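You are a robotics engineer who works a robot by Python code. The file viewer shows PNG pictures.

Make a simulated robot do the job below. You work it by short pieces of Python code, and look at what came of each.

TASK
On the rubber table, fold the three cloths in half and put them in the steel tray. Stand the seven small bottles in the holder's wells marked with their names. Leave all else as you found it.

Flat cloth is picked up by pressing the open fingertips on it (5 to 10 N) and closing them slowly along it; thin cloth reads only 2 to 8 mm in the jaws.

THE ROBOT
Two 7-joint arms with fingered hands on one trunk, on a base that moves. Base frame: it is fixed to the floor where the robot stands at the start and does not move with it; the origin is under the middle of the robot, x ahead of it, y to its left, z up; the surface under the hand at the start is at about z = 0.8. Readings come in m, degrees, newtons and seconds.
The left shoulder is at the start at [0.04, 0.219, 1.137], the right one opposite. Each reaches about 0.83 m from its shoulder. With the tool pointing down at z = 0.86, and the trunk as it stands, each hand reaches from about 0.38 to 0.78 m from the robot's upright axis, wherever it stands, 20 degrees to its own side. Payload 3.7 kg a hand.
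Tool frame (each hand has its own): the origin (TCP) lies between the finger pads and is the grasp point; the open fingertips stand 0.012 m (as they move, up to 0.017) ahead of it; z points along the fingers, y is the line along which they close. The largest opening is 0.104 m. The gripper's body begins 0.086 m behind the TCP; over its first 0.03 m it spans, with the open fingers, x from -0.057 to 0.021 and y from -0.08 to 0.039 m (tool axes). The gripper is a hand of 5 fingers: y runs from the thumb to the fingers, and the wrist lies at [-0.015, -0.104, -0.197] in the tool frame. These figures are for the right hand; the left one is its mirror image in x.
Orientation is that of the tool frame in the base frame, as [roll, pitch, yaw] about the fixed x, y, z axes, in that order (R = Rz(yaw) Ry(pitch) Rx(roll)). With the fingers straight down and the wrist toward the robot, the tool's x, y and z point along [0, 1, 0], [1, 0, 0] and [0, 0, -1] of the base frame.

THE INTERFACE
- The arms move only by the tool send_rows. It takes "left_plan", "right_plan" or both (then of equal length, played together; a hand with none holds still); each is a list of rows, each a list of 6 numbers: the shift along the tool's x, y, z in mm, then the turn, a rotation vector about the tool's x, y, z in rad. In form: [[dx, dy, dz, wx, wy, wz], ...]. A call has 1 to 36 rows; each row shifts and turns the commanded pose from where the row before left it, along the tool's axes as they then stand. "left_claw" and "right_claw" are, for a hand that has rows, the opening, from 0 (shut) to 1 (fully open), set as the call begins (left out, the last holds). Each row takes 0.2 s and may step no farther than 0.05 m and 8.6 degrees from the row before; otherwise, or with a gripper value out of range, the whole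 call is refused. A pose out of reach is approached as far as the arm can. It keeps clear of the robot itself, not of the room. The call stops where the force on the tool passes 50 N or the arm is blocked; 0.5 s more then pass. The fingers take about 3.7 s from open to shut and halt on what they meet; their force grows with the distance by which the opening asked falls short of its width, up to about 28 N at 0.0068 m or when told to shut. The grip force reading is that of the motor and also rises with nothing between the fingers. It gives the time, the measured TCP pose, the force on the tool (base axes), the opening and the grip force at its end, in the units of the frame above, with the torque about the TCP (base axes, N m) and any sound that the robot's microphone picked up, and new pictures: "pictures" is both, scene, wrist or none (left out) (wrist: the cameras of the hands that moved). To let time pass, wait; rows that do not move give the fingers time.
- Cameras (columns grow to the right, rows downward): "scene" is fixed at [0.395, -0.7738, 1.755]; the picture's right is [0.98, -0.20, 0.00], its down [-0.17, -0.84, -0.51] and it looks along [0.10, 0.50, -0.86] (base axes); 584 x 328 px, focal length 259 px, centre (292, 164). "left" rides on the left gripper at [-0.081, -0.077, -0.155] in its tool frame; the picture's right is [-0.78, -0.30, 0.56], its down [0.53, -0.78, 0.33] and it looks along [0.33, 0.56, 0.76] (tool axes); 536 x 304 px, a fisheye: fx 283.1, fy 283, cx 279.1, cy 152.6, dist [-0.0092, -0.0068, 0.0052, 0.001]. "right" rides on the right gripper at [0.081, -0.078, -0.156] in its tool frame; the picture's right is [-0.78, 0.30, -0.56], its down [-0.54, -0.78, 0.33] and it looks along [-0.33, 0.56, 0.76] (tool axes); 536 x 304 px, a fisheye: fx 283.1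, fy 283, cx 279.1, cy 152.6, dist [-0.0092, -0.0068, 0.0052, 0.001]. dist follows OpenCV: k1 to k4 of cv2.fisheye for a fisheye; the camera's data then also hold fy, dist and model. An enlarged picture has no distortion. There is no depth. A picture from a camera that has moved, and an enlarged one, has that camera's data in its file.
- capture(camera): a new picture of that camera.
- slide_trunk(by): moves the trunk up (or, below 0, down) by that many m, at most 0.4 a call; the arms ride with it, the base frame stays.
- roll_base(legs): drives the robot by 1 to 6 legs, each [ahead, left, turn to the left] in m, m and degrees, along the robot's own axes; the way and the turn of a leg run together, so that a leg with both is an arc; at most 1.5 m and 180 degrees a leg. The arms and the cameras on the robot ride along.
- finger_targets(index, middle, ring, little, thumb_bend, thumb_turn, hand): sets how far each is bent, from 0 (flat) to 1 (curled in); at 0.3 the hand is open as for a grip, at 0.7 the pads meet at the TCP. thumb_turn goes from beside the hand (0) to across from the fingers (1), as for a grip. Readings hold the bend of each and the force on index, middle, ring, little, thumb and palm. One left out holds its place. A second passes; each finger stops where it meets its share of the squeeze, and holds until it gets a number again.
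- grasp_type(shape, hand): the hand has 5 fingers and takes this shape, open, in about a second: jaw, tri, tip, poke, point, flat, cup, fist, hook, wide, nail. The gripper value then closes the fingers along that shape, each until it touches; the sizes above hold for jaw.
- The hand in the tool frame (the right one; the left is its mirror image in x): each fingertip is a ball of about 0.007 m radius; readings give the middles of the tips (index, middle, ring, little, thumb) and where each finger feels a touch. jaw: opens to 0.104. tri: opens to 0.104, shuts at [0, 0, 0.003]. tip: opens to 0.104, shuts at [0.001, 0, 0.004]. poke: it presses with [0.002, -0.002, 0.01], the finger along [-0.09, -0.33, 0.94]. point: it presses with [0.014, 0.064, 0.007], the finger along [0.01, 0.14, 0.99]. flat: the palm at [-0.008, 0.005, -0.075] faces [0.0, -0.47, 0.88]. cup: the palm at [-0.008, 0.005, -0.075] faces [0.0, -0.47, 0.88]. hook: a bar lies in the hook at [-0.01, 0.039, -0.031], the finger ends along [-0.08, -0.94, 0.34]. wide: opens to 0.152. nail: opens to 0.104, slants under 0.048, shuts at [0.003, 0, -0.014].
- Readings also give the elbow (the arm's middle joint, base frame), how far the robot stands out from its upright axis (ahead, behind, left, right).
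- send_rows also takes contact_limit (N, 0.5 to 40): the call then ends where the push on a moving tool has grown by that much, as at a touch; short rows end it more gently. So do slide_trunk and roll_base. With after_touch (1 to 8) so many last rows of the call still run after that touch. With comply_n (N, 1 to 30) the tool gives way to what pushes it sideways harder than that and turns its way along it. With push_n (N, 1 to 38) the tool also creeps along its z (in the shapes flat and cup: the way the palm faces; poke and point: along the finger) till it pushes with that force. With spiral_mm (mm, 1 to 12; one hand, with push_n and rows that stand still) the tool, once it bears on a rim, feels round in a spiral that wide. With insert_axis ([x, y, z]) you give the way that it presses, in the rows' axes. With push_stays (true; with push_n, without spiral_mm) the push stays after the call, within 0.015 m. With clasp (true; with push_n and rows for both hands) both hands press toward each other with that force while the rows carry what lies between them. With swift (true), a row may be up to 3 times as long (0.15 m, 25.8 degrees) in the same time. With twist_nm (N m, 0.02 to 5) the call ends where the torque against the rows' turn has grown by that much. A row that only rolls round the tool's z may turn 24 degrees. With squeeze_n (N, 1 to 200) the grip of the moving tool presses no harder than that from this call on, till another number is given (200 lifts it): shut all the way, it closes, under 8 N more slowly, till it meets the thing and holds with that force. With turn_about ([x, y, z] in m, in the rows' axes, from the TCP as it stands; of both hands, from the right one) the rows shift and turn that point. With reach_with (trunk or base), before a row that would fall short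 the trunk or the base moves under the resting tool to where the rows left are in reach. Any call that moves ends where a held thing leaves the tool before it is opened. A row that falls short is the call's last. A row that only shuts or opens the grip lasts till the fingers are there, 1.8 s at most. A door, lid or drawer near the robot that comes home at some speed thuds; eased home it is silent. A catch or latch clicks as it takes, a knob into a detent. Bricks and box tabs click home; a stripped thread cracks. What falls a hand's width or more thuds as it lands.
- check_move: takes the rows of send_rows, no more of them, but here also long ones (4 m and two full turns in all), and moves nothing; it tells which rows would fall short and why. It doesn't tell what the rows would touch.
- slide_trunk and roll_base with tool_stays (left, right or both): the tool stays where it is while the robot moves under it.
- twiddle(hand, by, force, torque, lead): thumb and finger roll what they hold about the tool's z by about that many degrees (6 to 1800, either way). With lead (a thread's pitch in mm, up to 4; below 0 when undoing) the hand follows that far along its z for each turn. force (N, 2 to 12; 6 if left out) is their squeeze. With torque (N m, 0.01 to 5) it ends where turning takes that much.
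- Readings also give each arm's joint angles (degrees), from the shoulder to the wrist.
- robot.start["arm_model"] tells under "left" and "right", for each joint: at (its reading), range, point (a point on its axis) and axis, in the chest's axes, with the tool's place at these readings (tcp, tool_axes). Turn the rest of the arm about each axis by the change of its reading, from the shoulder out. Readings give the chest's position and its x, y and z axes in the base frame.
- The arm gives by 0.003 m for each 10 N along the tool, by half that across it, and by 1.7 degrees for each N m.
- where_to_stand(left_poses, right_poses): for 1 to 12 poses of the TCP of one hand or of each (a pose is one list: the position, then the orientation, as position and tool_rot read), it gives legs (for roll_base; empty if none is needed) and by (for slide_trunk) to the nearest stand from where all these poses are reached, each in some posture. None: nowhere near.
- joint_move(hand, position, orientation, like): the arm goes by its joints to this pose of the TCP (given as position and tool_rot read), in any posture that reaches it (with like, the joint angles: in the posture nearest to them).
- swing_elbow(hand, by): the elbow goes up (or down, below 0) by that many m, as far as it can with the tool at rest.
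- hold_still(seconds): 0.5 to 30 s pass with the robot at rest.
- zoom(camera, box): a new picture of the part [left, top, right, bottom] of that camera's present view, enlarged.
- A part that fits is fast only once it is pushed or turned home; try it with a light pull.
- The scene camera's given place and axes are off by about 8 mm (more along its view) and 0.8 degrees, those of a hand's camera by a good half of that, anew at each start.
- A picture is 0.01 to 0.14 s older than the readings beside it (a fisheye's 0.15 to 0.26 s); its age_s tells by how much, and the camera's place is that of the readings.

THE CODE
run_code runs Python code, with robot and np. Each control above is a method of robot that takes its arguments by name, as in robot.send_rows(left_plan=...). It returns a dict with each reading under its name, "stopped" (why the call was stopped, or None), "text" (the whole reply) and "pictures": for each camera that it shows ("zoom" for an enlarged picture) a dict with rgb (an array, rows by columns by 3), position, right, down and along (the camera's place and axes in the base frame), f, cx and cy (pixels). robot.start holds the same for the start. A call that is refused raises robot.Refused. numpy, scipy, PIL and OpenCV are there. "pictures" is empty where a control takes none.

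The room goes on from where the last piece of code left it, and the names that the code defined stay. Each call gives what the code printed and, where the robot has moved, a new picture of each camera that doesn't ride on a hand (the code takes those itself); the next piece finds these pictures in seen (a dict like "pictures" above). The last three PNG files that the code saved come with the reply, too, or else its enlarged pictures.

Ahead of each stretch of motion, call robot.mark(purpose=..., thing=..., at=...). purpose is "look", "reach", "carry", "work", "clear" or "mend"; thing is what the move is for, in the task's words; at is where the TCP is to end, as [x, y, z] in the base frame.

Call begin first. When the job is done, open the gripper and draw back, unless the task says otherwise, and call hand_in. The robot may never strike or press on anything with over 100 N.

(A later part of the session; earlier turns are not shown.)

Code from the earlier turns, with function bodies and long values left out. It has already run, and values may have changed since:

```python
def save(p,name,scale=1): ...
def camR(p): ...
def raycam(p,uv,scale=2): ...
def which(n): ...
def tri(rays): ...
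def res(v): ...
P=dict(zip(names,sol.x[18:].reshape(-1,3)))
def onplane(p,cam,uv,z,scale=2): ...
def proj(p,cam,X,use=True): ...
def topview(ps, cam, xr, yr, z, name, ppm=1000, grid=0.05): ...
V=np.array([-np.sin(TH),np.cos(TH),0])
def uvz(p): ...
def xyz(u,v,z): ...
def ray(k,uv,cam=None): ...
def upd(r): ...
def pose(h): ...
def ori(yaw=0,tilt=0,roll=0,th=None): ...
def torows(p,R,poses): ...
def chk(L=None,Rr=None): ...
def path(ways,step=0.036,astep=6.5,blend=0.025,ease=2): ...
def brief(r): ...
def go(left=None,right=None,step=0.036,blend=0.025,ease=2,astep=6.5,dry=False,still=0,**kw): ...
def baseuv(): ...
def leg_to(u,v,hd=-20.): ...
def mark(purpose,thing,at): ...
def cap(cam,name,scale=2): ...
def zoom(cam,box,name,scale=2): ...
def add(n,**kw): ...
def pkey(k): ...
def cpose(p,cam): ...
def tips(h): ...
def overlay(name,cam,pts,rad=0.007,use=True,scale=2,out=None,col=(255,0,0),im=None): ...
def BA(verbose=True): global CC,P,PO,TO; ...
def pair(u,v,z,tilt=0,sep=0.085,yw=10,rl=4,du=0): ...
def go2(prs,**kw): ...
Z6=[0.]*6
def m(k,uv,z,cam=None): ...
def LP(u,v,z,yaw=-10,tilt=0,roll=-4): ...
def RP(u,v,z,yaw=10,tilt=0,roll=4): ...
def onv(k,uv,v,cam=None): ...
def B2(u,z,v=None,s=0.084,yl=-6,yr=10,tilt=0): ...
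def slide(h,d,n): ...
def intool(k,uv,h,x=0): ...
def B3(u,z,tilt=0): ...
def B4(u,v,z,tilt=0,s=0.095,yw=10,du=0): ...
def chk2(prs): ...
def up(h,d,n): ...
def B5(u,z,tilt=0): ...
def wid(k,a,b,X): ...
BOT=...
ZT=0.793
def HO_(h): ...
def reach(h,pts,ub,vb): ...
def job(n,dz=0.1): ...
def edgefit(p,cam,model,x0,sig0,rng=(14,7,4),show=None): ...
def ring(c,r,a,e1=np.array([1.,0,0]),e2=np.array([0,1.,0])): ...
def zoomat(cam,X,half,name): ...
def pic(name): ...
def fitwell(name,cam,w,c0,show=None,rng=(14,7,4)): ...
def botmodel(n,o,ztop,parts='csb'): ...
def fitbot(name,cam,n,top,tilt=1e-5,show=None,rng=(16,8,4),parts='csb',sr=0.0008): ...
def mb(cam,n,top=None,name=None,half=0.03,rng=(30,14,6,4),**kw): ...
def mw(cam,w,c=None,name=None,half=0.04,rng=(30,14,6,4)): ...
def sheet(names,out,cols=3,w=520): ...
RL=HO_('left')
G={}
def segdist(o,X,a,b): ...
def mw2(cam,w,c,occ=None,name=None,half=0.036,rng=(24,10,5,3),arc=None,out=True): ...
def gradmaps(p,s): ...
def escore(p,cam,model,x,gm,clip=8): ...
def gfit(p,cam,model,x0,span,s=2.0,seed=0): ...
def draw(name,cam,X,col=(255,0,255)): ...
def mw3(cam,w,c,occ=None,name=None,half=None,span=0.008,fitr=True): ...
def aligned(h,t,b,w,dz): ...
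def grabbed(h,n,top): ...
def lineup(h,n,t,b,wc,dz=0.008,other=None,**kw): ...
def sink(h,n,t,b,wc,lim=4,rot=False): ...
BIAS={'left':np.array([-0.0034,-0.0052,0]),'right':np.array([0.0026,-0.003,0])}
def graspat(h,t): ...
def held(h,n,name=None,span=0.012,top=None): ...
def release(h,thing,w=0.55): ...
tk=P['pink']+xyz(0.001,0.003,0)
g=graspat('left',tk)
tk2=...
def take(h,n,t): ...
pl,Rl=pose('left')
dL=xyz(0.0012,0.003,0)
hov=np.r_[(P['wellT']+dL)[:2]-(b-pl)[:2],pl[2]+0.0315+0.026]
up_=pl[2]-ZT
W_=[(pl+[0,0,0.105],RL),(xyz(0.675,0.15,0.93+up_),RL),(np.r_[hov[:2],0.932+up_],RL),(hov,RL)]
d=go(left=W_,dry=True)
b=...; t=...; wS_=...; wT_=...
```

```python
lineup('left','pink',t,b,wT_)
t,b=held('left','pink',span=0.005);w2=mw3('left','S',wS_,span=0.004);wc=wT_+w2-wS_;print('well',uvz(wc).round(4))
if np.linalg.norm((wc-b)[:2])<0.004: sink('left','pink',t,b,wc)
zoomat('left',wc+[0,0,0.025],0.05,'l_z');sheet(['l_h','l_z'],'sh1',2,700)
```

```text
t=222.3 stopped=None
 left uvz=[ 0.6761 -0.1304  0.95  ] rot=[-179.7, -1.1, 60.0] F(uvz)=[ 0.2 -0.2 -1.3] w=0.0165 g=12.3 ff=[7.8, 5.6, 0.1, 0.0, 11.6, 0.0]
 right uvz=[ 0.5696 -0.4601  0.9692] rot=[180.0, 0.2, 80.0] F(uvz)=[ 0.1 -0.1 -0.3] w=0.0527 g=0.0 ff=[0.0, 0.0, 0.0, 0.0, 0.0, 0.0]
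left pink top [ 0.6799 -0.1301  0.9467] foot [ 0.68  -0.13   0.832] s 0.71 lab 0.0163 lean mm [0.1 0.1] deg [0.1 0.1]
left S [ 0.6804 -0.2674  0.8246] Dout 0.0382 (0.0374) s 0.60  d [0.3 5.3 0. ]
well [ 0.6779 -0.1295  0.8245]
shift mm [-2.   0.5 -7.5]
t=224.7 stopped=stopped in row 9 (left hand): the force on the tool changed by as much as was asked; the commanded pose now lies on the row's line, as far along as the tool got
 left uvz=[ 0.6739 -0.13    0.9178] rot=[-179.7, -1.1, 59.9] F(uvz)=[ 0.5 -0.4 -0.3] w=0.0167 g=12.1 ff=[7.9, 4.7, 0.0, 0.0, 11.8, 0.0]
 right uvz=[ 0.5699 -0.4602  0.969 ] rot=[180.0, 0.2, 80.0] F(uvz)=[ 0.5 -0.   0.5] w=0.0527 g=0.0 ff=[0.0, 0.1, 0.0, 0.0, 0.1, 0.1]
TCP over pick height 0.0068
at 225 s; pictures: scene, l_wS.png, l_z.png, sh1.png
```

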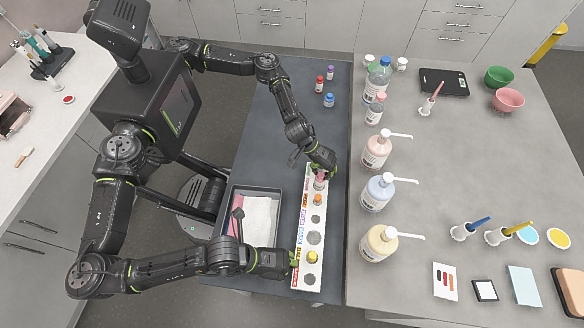

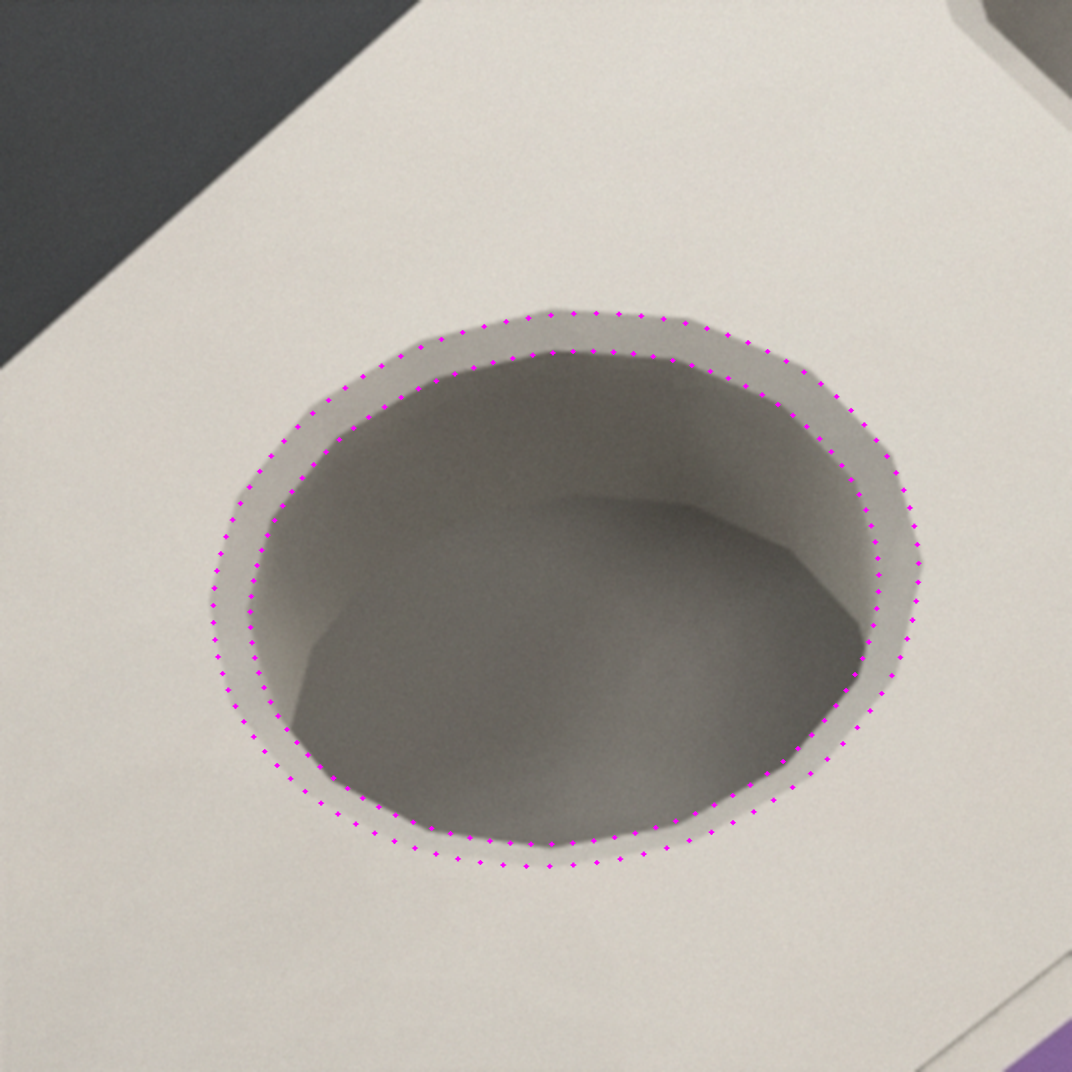

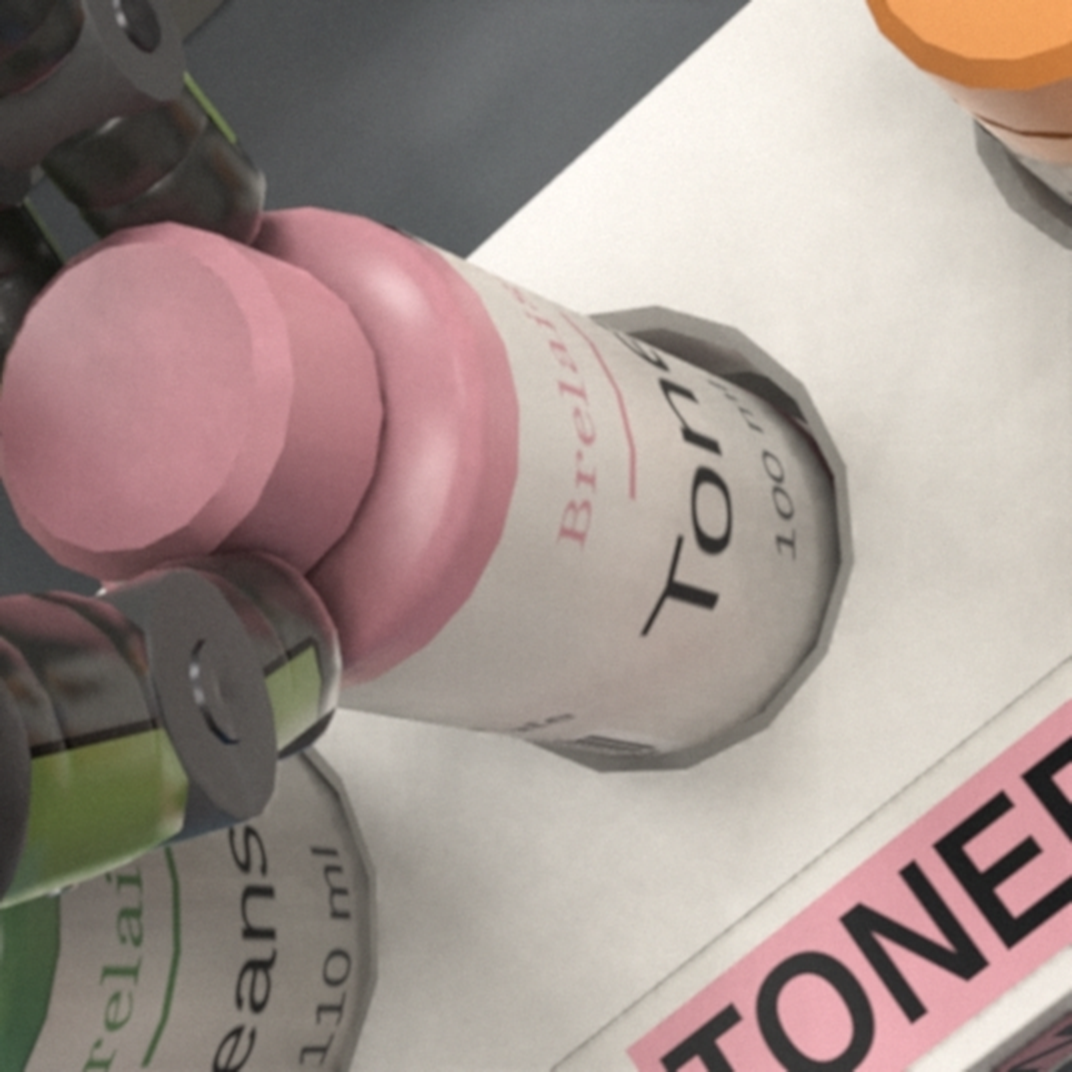

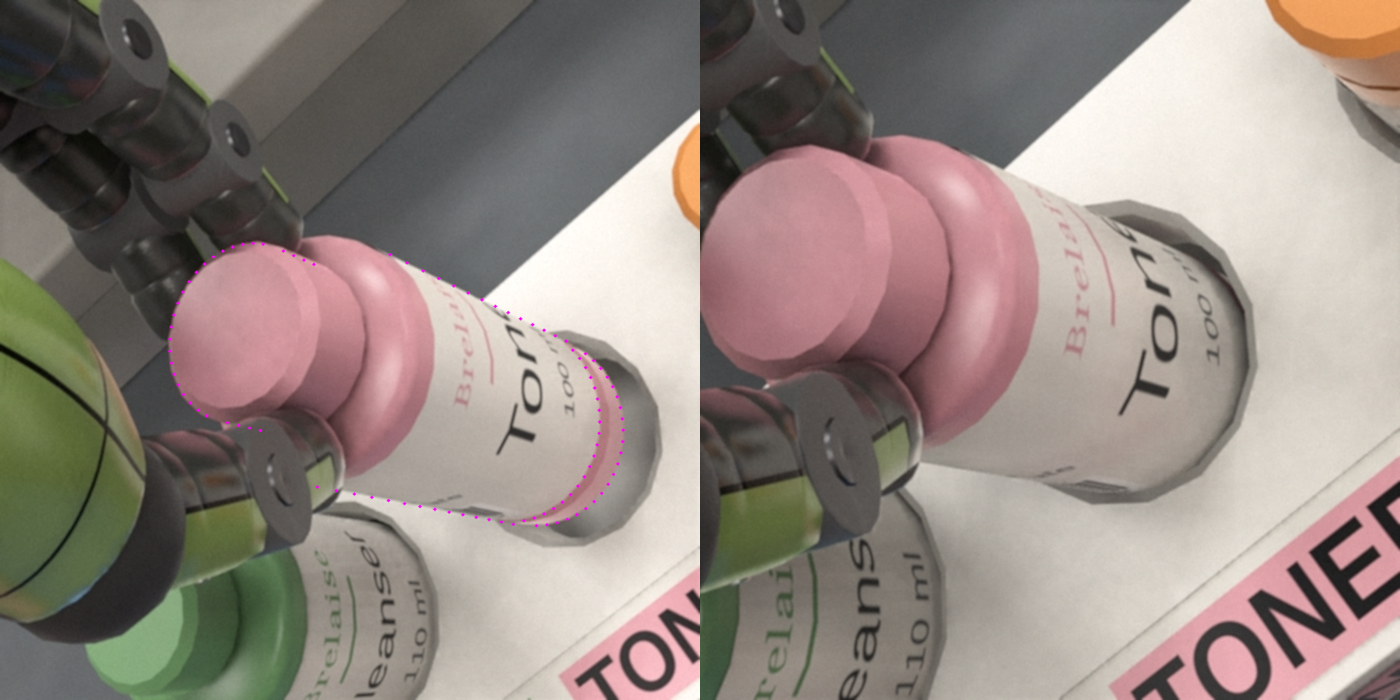

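```python
tk=P['purple']+xyz(0.0005,0.002,0);g=graspat('left',tk);pl,Rl=pose('left')
W_=[(pl+[0,0,0.052],Rl),(xyz(0.665,0.2,0.975),RL),(g-0.015*V+[0,0,0.075],RL),(g+[0,0,0.032],RL)]
d=go(left=W_,dry=True);print(d[0],d[1][:120])
if d[1].startswith('every') and release('left','Toner bottle (pink)'):
    mark('reach','Serum bottle (purple)',g)
    r=go(left=W_,still=1,step=0.04)
    tk2,_=mb('left','purple',tk,name='l_k2',sr=1e-4,rng=(30,15,6,4));cap('left','l_b8')
```

```text
23 every row is in reach
left fingertips at the last pose, as now bent (base frame): [[0.803, 0.237, 0.908], [0.808, 0.255,
released 0.0581 [0.1, 0.0, 0.0, 0.0, 0.1, 0.0] None
t=231.8 stopped=None
 left uvz=[0.6596 0.5079 0.9118] rot=[-179.8, 0.0, 60.3] F(uvz)=[-0.1 -0.1 -0.1] w=0.0581 g=0.0 ff=[0.0, 0.0, 0.1, 0.0, 0.1, 0.1]
 right uvz=[ 0.5694 -0.459   0.97  ] rot=[180.0, 0.2, 80.0] F(uvz)=[ 0.5 -0.3 -0.1] w=0.0527 g=0.1 ff=[0.0, 0.0, 0.0, 0.1, 0.0, 0.1]
left purple top [0.6722 0.5074 0.8766] bot [0.6722 0.5074 0.793 ] r 0.0168 rc 0.0124 50/80  d [ 4.3 -1.8  0. ]
at 232 s; pictures: scene, l_k2.png, l_b8.png
```

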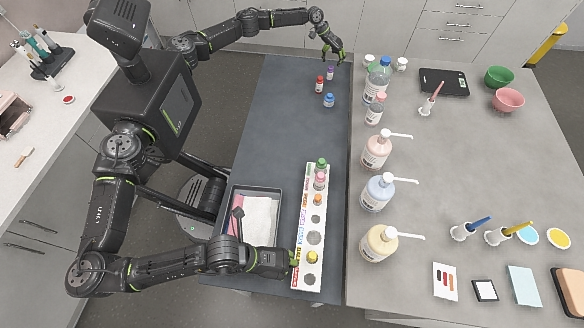

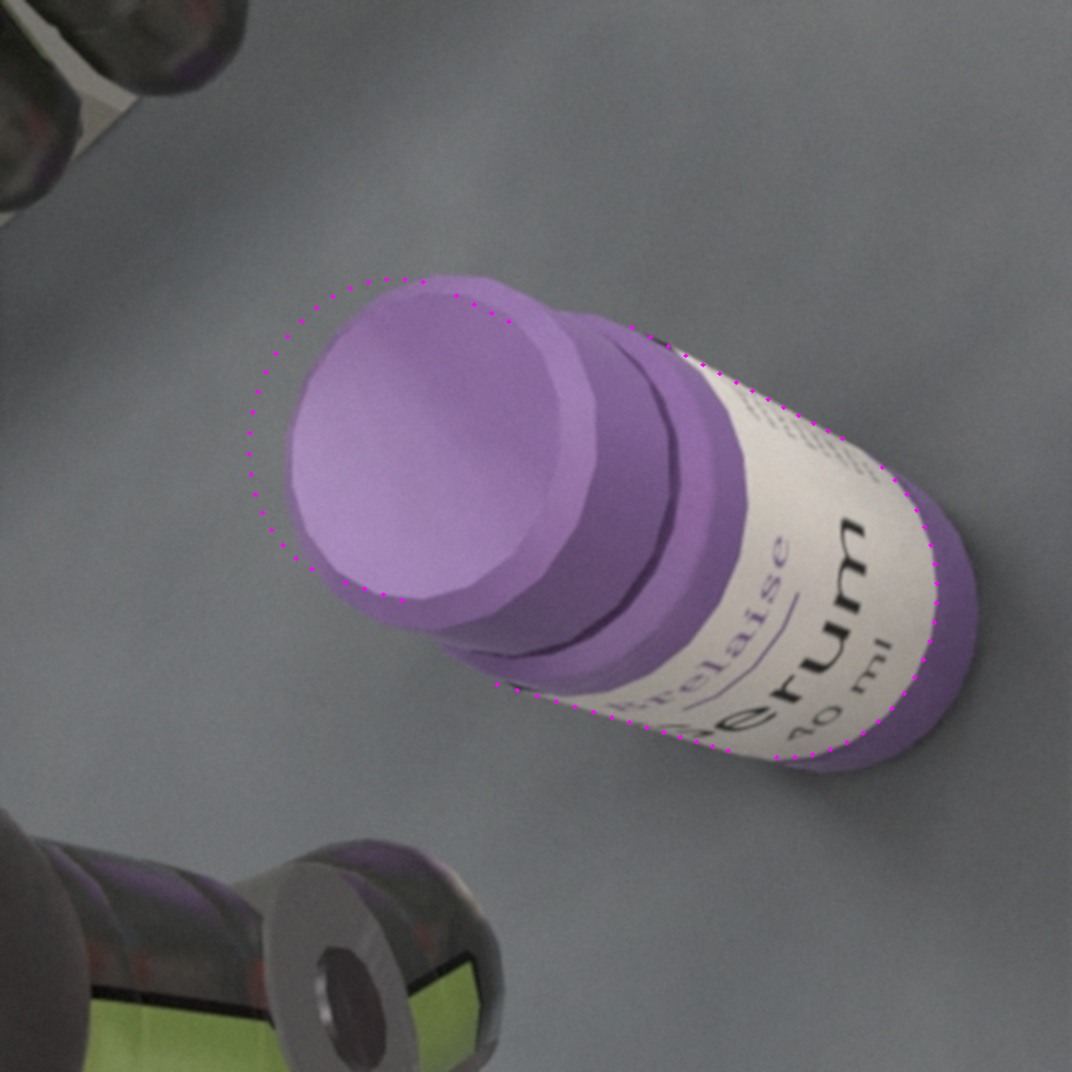

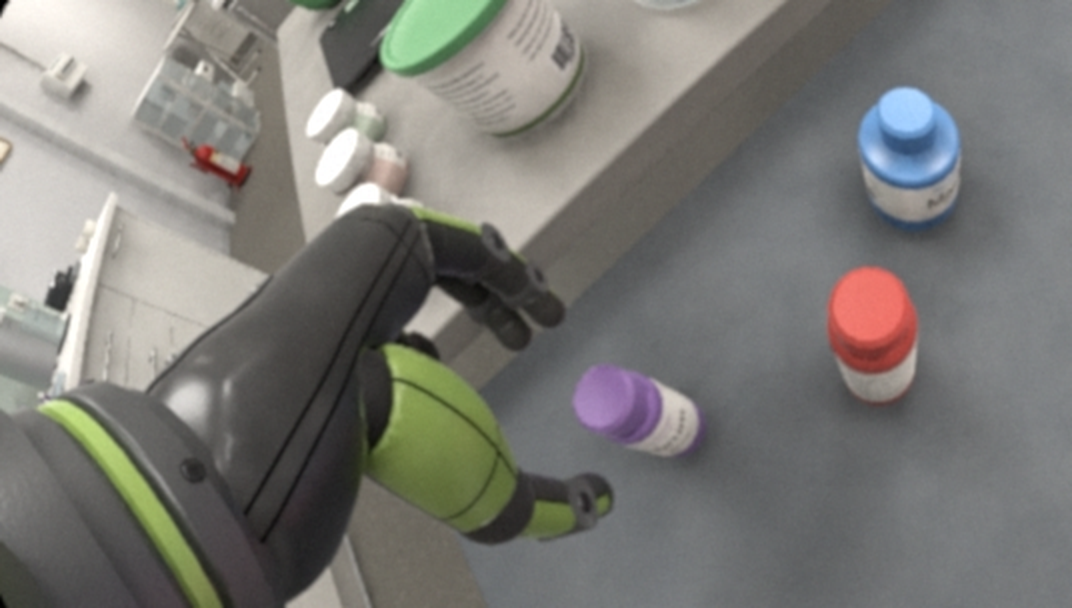

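```python
tk3,bk3=held('left','purple',name='l_k3',span=0.0012,top=xyz(0.669,0.5055,P['purple'][2]))
```

```text
left purple top [0.6678 0.5041 0.8766] foot [0.6678 0.5048 0.793 ] s 0.60 lab 0.0142 lean mm [-0.   0.8] deg [-0.   0.5]
at 232 s; pictures: l_k3.png
```

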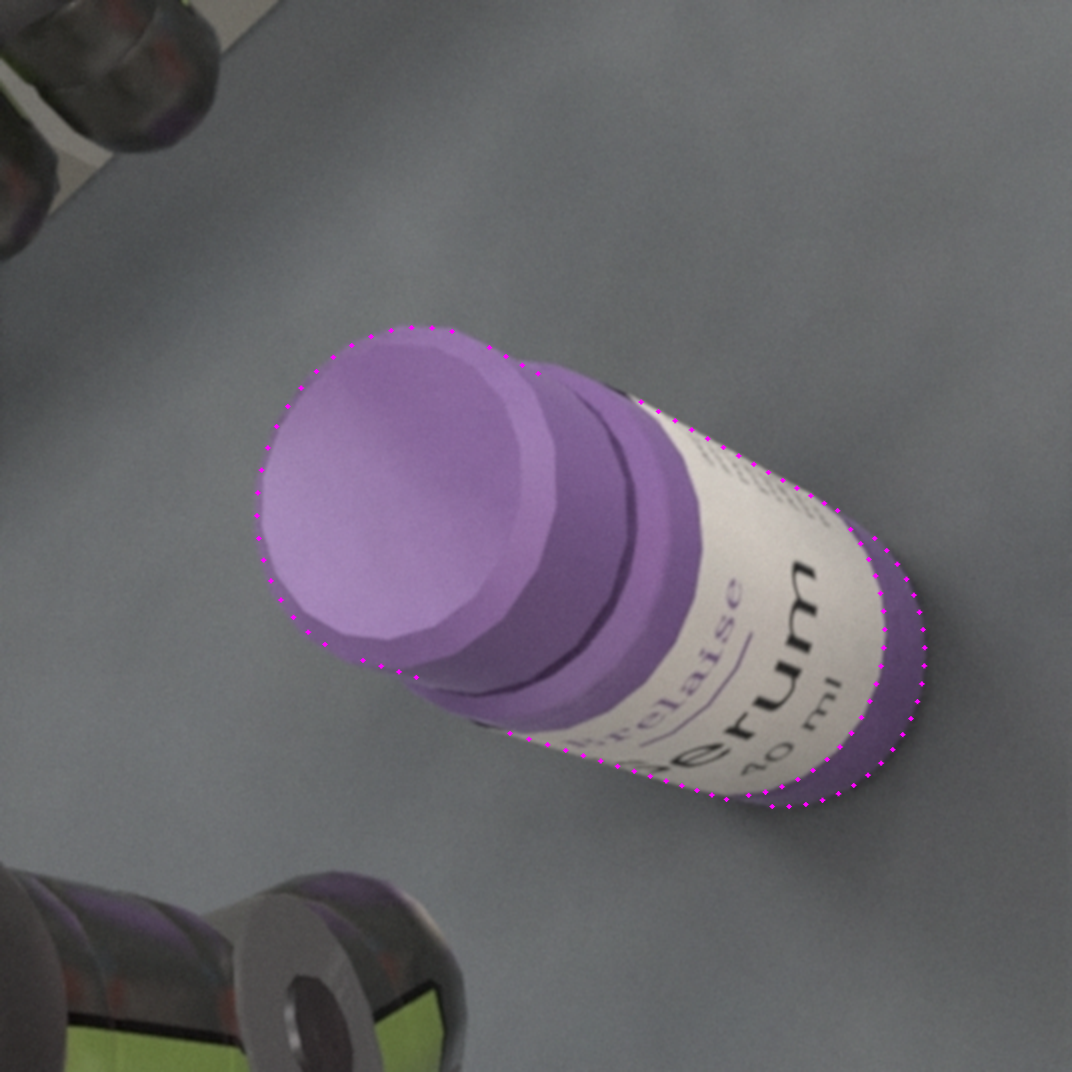

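```python
t,b=take('left','purple',tk3+0.0004*V)
```

```text
[0.6612 0.5018 0.8791]
t=232.6 stopped=None
 left uvz=[0.6608 0.5019 0.879 ] rot=[180.0, -0.1, 59.9] F(uvz)=[ 0.2 -0.2  0.2] w=0.0581 g=0.0 ff=[0.0, 0.1, 0.0, 0.0, 0.0, 0.1]
 right uvz=[ 0.5695 -0.4588  0.9701] rot=[180.0, 0.2, 80.0] F(uvz)=[ 0.4 -0.3 -0.2] w=0.0527 g=0.1 ff=[0.0, 0.0, 0.0, 0.0, 0.0, 0.0]
t=235.1 stopped=None
 left uvz=[0.6608 0.5021 0.8791] rot=[-179.9, -0.1, 60.0] F(uvz)=[ 0.1 -0.3  0.2] w=0.0221 g=9.3 ff=[3.4, 3.5, 0.1, 0.0, 7.1, 0.0]
 right uvz=[ 0.5696 -0.4589  0.97  ] rot=[180.0, 0.2, 80.0] F(uvz)=[ 0.5 -0.4  0.2] w=0.0527 g=0.0 ff=[0.0, 0.0, 0.1, 0.1, 0.0, 0.0]
[[-0.0082, 0.0162, 0.0032], [0.0082, 0.0166, 0.0042], [0.0248, -0.0061, -0.0615], [0.0355, -0.0086, -0.0673], [0.0001, -0.0197, 0.0028]] [[-0.0065, 0.0106, 0.0028], [0.0072, 0.0113, 0.0043], None, None, [0.0011, -0.0145, 0.0031]]
left purple top [0.6662 0.5064 0.8766] foot [0.6659 0.5078 0.793 ] s 0.66 lab 0.0141 lean mm [-0.3  1.4] deg [-0.2  0.9]
tip circle [ 0.0004 -0.0007] 0.019 camera top in tool [0.0052 0.0045 0.0025]
at 235 s; pictures: scene, l_h.png
```

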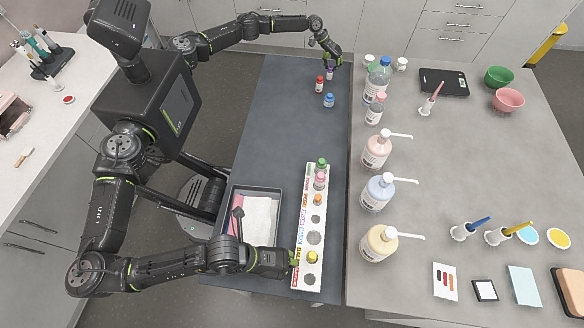

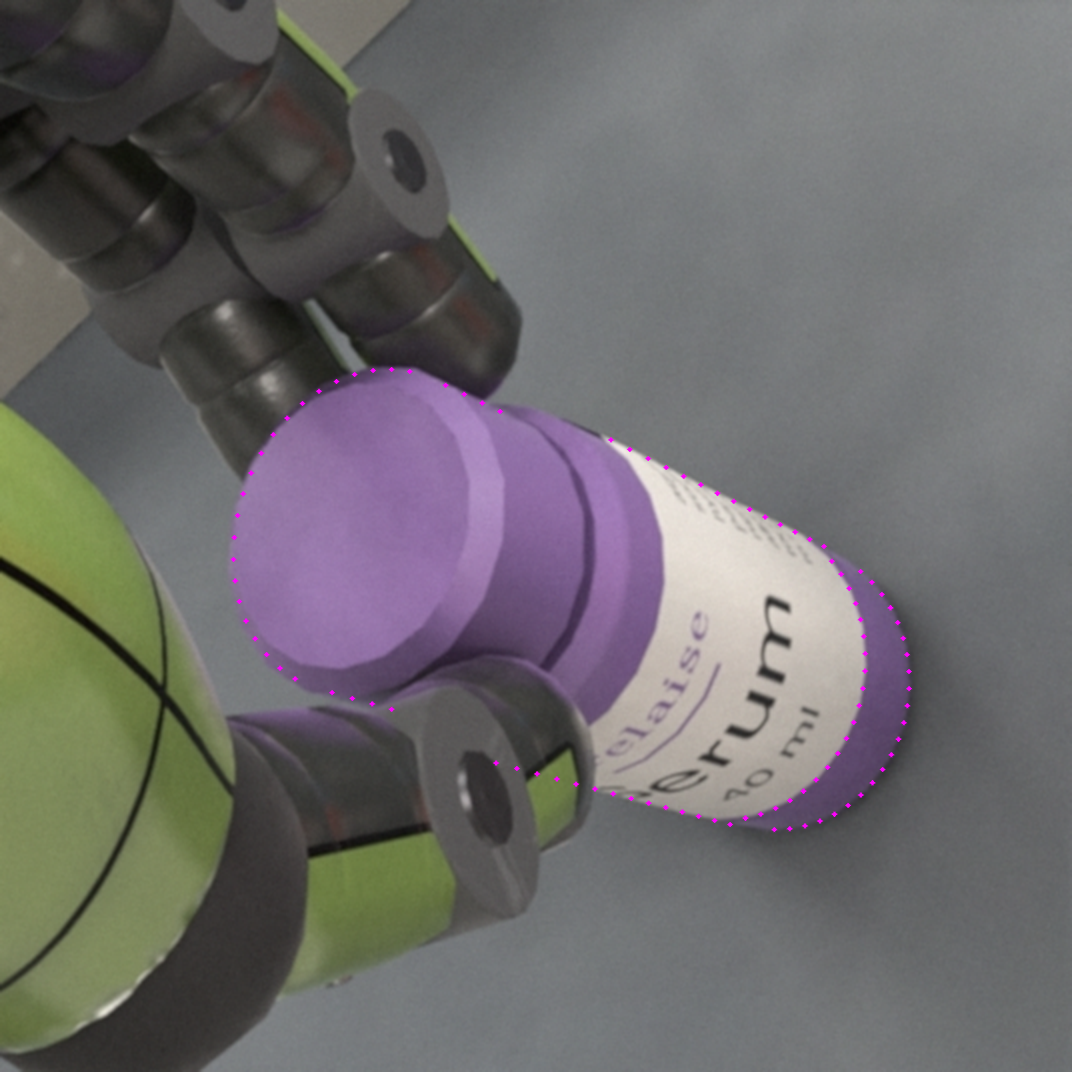

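```python
pl,Rl=pose('left');dL=xyz(0.001,0.004,0);hov=np.r_[(P['wellS']+dL)[:2]-(b-pl)[:2],pl[2]+0.0315+0.026];up_=pl[2]-ZT
mark('carry','Serum bottle (purple)',hov-[0,0,0.052])
W_=[(pl+[0,0,0.115],RL),(xyz(0.668,0.3,0.935+up_),RL),(np.r_[hov[:2],0.942+up_]+0.14*V,RL)]
d=go(left=W_,dry=True);print(d[0],d[1][:100])
if d[1].startswith('every'):
    r=go(left=W_,step=0.04)
    if not r['stopped']:
        (u0,v0),hd=baseuv();r=upd(robot.roll_base(legs=[leg_to(u0,v0-0.14,hd)]));print(brief(r),baseuv())
        wS_=mw3('left','S',P['wellS']+dL);wM_=mw3('left','M',P['wellM']+dL);cap('left','l_b9')
```

```text
23 every row is in reach
left fingertips at the last pose, as now bent (base frame): [[0.598, -0.372, 1
t=240.4 stopped=None
 left uvz=[ 0.6753 -0.1347  1.0281] rot=[179.8, 0.0, 60.1] F(uvz)=[ 0.   0.2 -0.5] w=0.0197 g=11.6 ff=[5.2, 5.8, 0.0, 0.0, 11.2, 0.1]
 right uvz=[ 0.5696 -0.4603  0.9695] rot=[180.0, 0.2, 80.0] F(uvz)=[0.4 0.3 0.2] w=0.0527 g=0.0 ff=[0.1, 0.0, 0.0, 0.1, 0.0, 0.1]
t=242.5 stopped=None
 left uvz=[ 0.6747 -0.276   1.0282] rot=[179.8, -0.1, 60.0] F(uvz)=[ 0.2 -0.5 -0.3] w=0.0197 g=11.6 ff=[5.4, 5.2, 0.0, 0.0, 11.1, 0.0]
 right uvz=[ 0.569  -0.6022  0.9695] rot=[180.0, 0.1, 79.9] F(uvz)=[ 0.6  0.2 -0.1] w=0.0527 g=0.1 ff=[0.0, 0.0, 0.0, 0.0, 0.0, 0.0] (array([ 0.06699553, -0.19196296]), -20.4)
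left S [ 0.6828 -0.2654  0.8246] Dout 0.0386 (0.0374) s 0.66  d [2.8 7.2 0. ]
left M [ 0.6843 -0.3343  0.8242] Dout 0.0580 (0.0569) s 0.52  d [3.3 7.  0. ]
at 242 s; pictures: scene, l_wS.png, l_wM.png, l_b9.png
```

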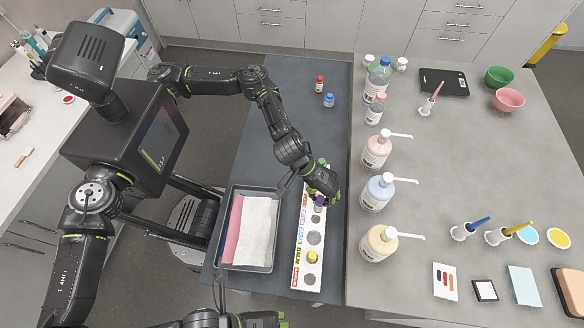

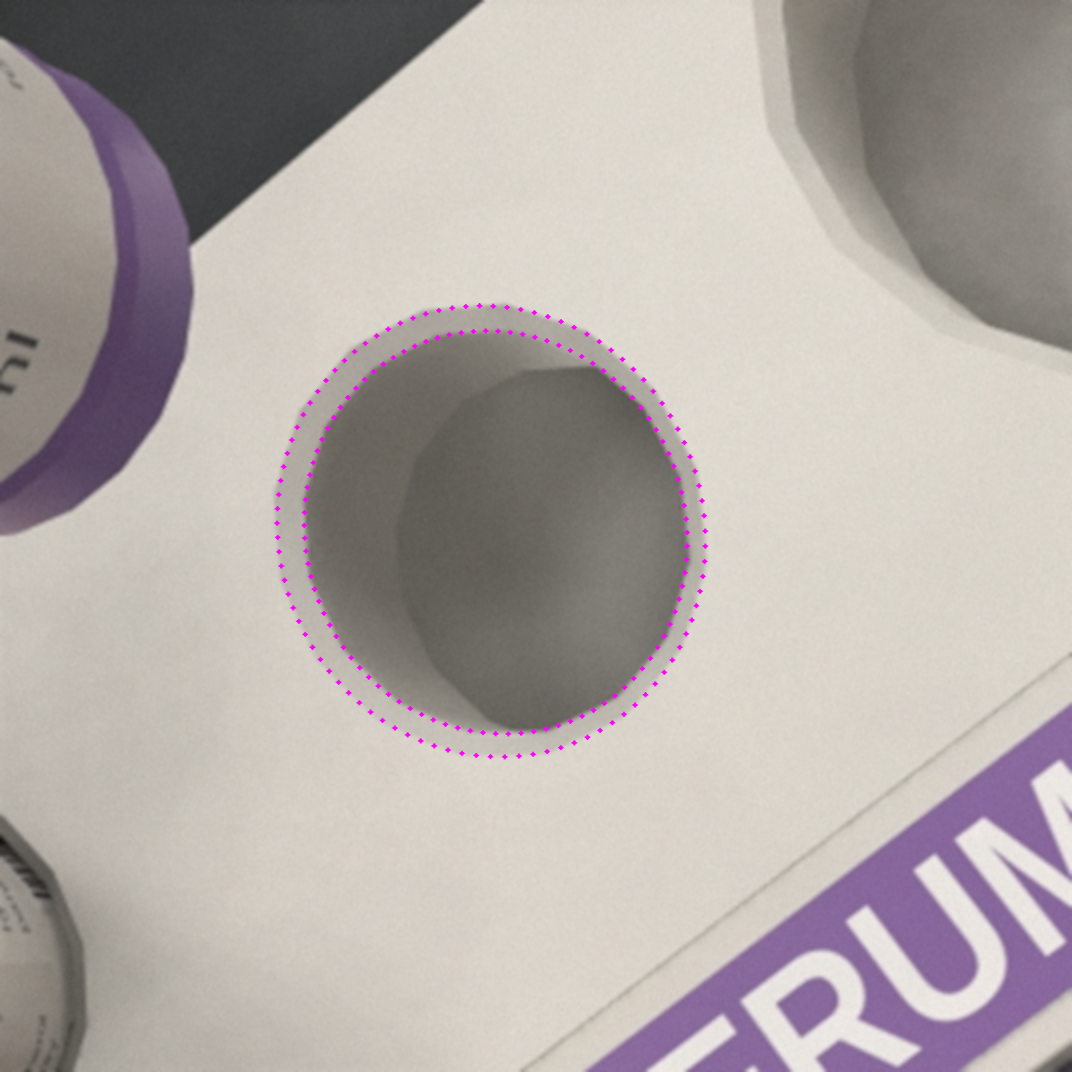

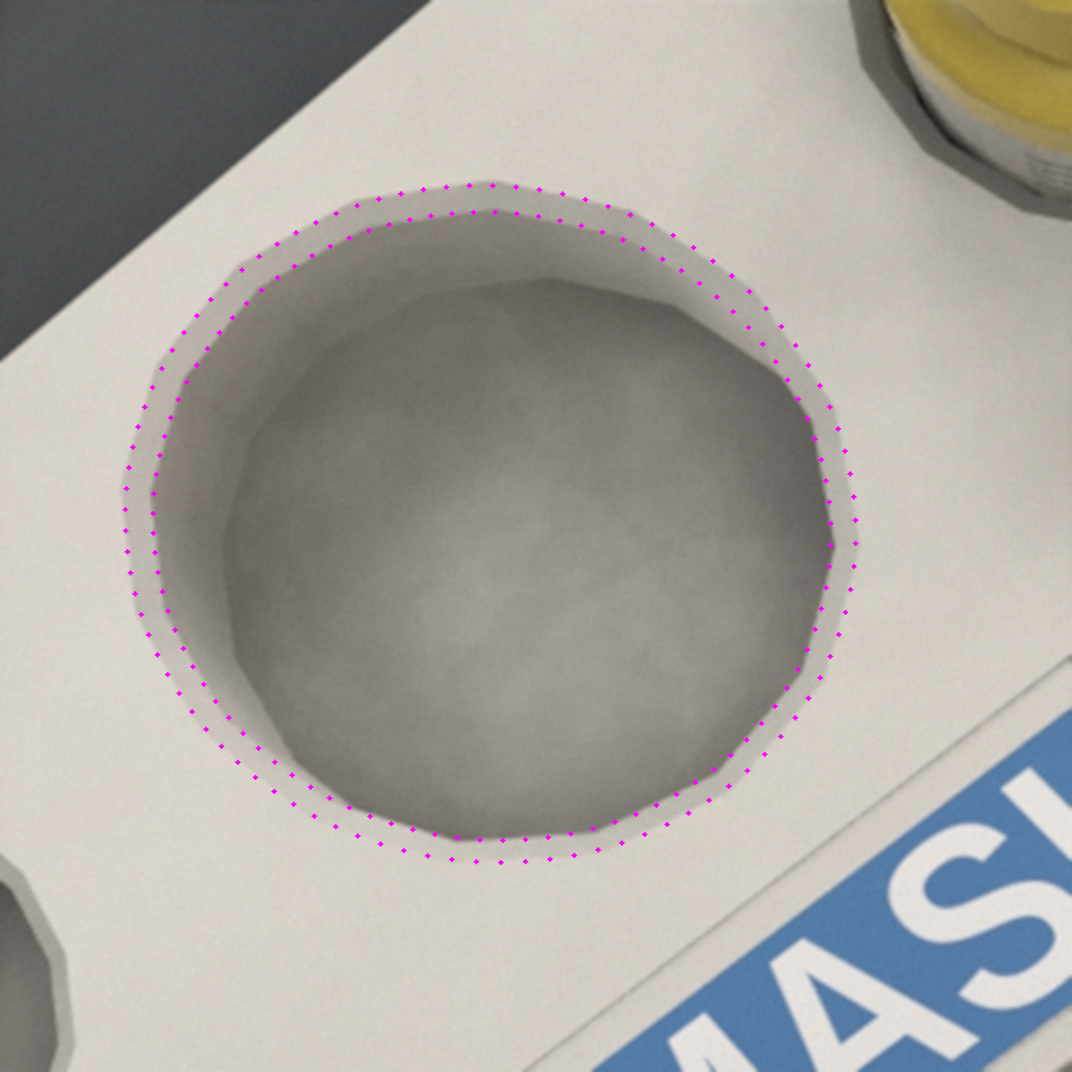

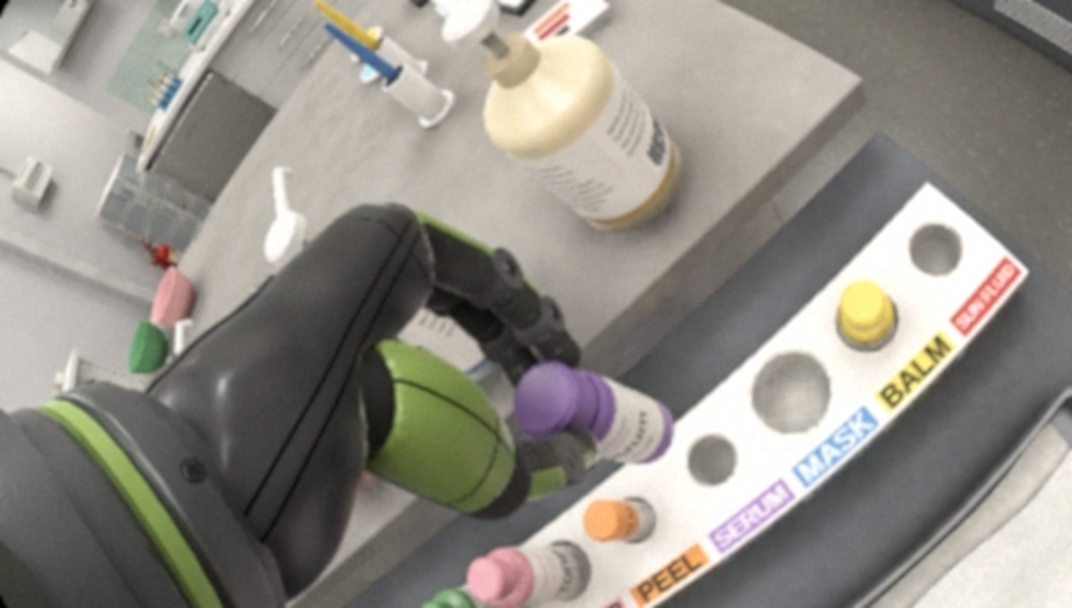

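```python
t,b=held('left','purple',name='l_h0')
p,R=pose('left');G['purple']['top']=R.T@(t-p)
a=aligned('left',t,b,wS_,0.009)
r=go(left=[a],ease=2,step=0.03,still=1)
t,b=held('left','purple',span=0.005);w2=mw3('left','M',wM_,span=0.005);wc=wS_+w2-wM_;print('well',uvz(wc).round(4))
if np.linalg.norm((wc-b)[:2])<0.004: sink('left','purple',t,b,wc)
zoomat('left',wc+[0,0,0.025],0.05,'l_z');sheet(['l_h0','l_h','l_wM','l_z'],'sh1',2,700)
```

```text
left purple top [ 0.6801 -0.2716  1.0257] foot [ 0.6805 -0.2721  0.9421] s 0.76 lab 0.0142 lean mm [ 0.4 -0.4] deg [ 0.2 -0.3]
t=244.0 stopped=None
 left uvz=[ 0.6772 -0.2704  0.9195] rot=[180.0, -0.2, 59.9] F(uvz)=[ 0.4 -0.1 -0.3] w=0.0203 g=11.4 ff=[5.2, 5.2, 0.0, 0.1, 10.5, 0.1]
 right uvz=[ 0.5692 -0.6018  0.9697] rot=[180.0, 0.2, 79.9] F(uvz)=[ 0.5 -0.3 -0.1] w=0.0527 g=0.1 ff=[0.1, 0.0, 0.0, 0.1, 0.0, 0.1]
left purple top [ 0.6833 -0.2657  0.917 ] foot [ 0.6824 -0.266   0.8334] s 0.61 lab 0.0141 lean mm [-0.9 -0.3] deg [-0.6 -0.2]
left M [ 0.682  -0.3364  0.8242] Dout 0.0579 (0.0569) s 0.47  d [1.  4.9 0. ]
well [ 0.6805 -0.2676  0.8246]
shift mm [-1.9 -1.6 -8.9]
t=246.4 stopped=stopped in row 9 (left hand): the force on the tool changed by as much as was asked; the commanded pose now lies on the row's line, as far along as the tool got
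 left uvz=[ 0.6759 -0.2716  0.8869] rot=[180.0, -0.1, 59.8] F(uvz)=[-0.1 -0.  -0.3] w=0.0200 g=11.8 ff=[4.6, 5.9, 0.0, 0.0, 10.9, 0.0]
 right uvz=[ 0.5694 -0.6018  0.9694] rot=[180.0, 0.2, 79.9] F(uvz)=[ 0.3 -0.5  0.1] w=0.0527 g=0.2 ff=[0.1, 0.1, 0.1, 0.0, 0.0, 0.0]
TCP over pick height 0.0078
at 246 s; pictures: scene, l_wM.png, l_z.png, sh1.png
```

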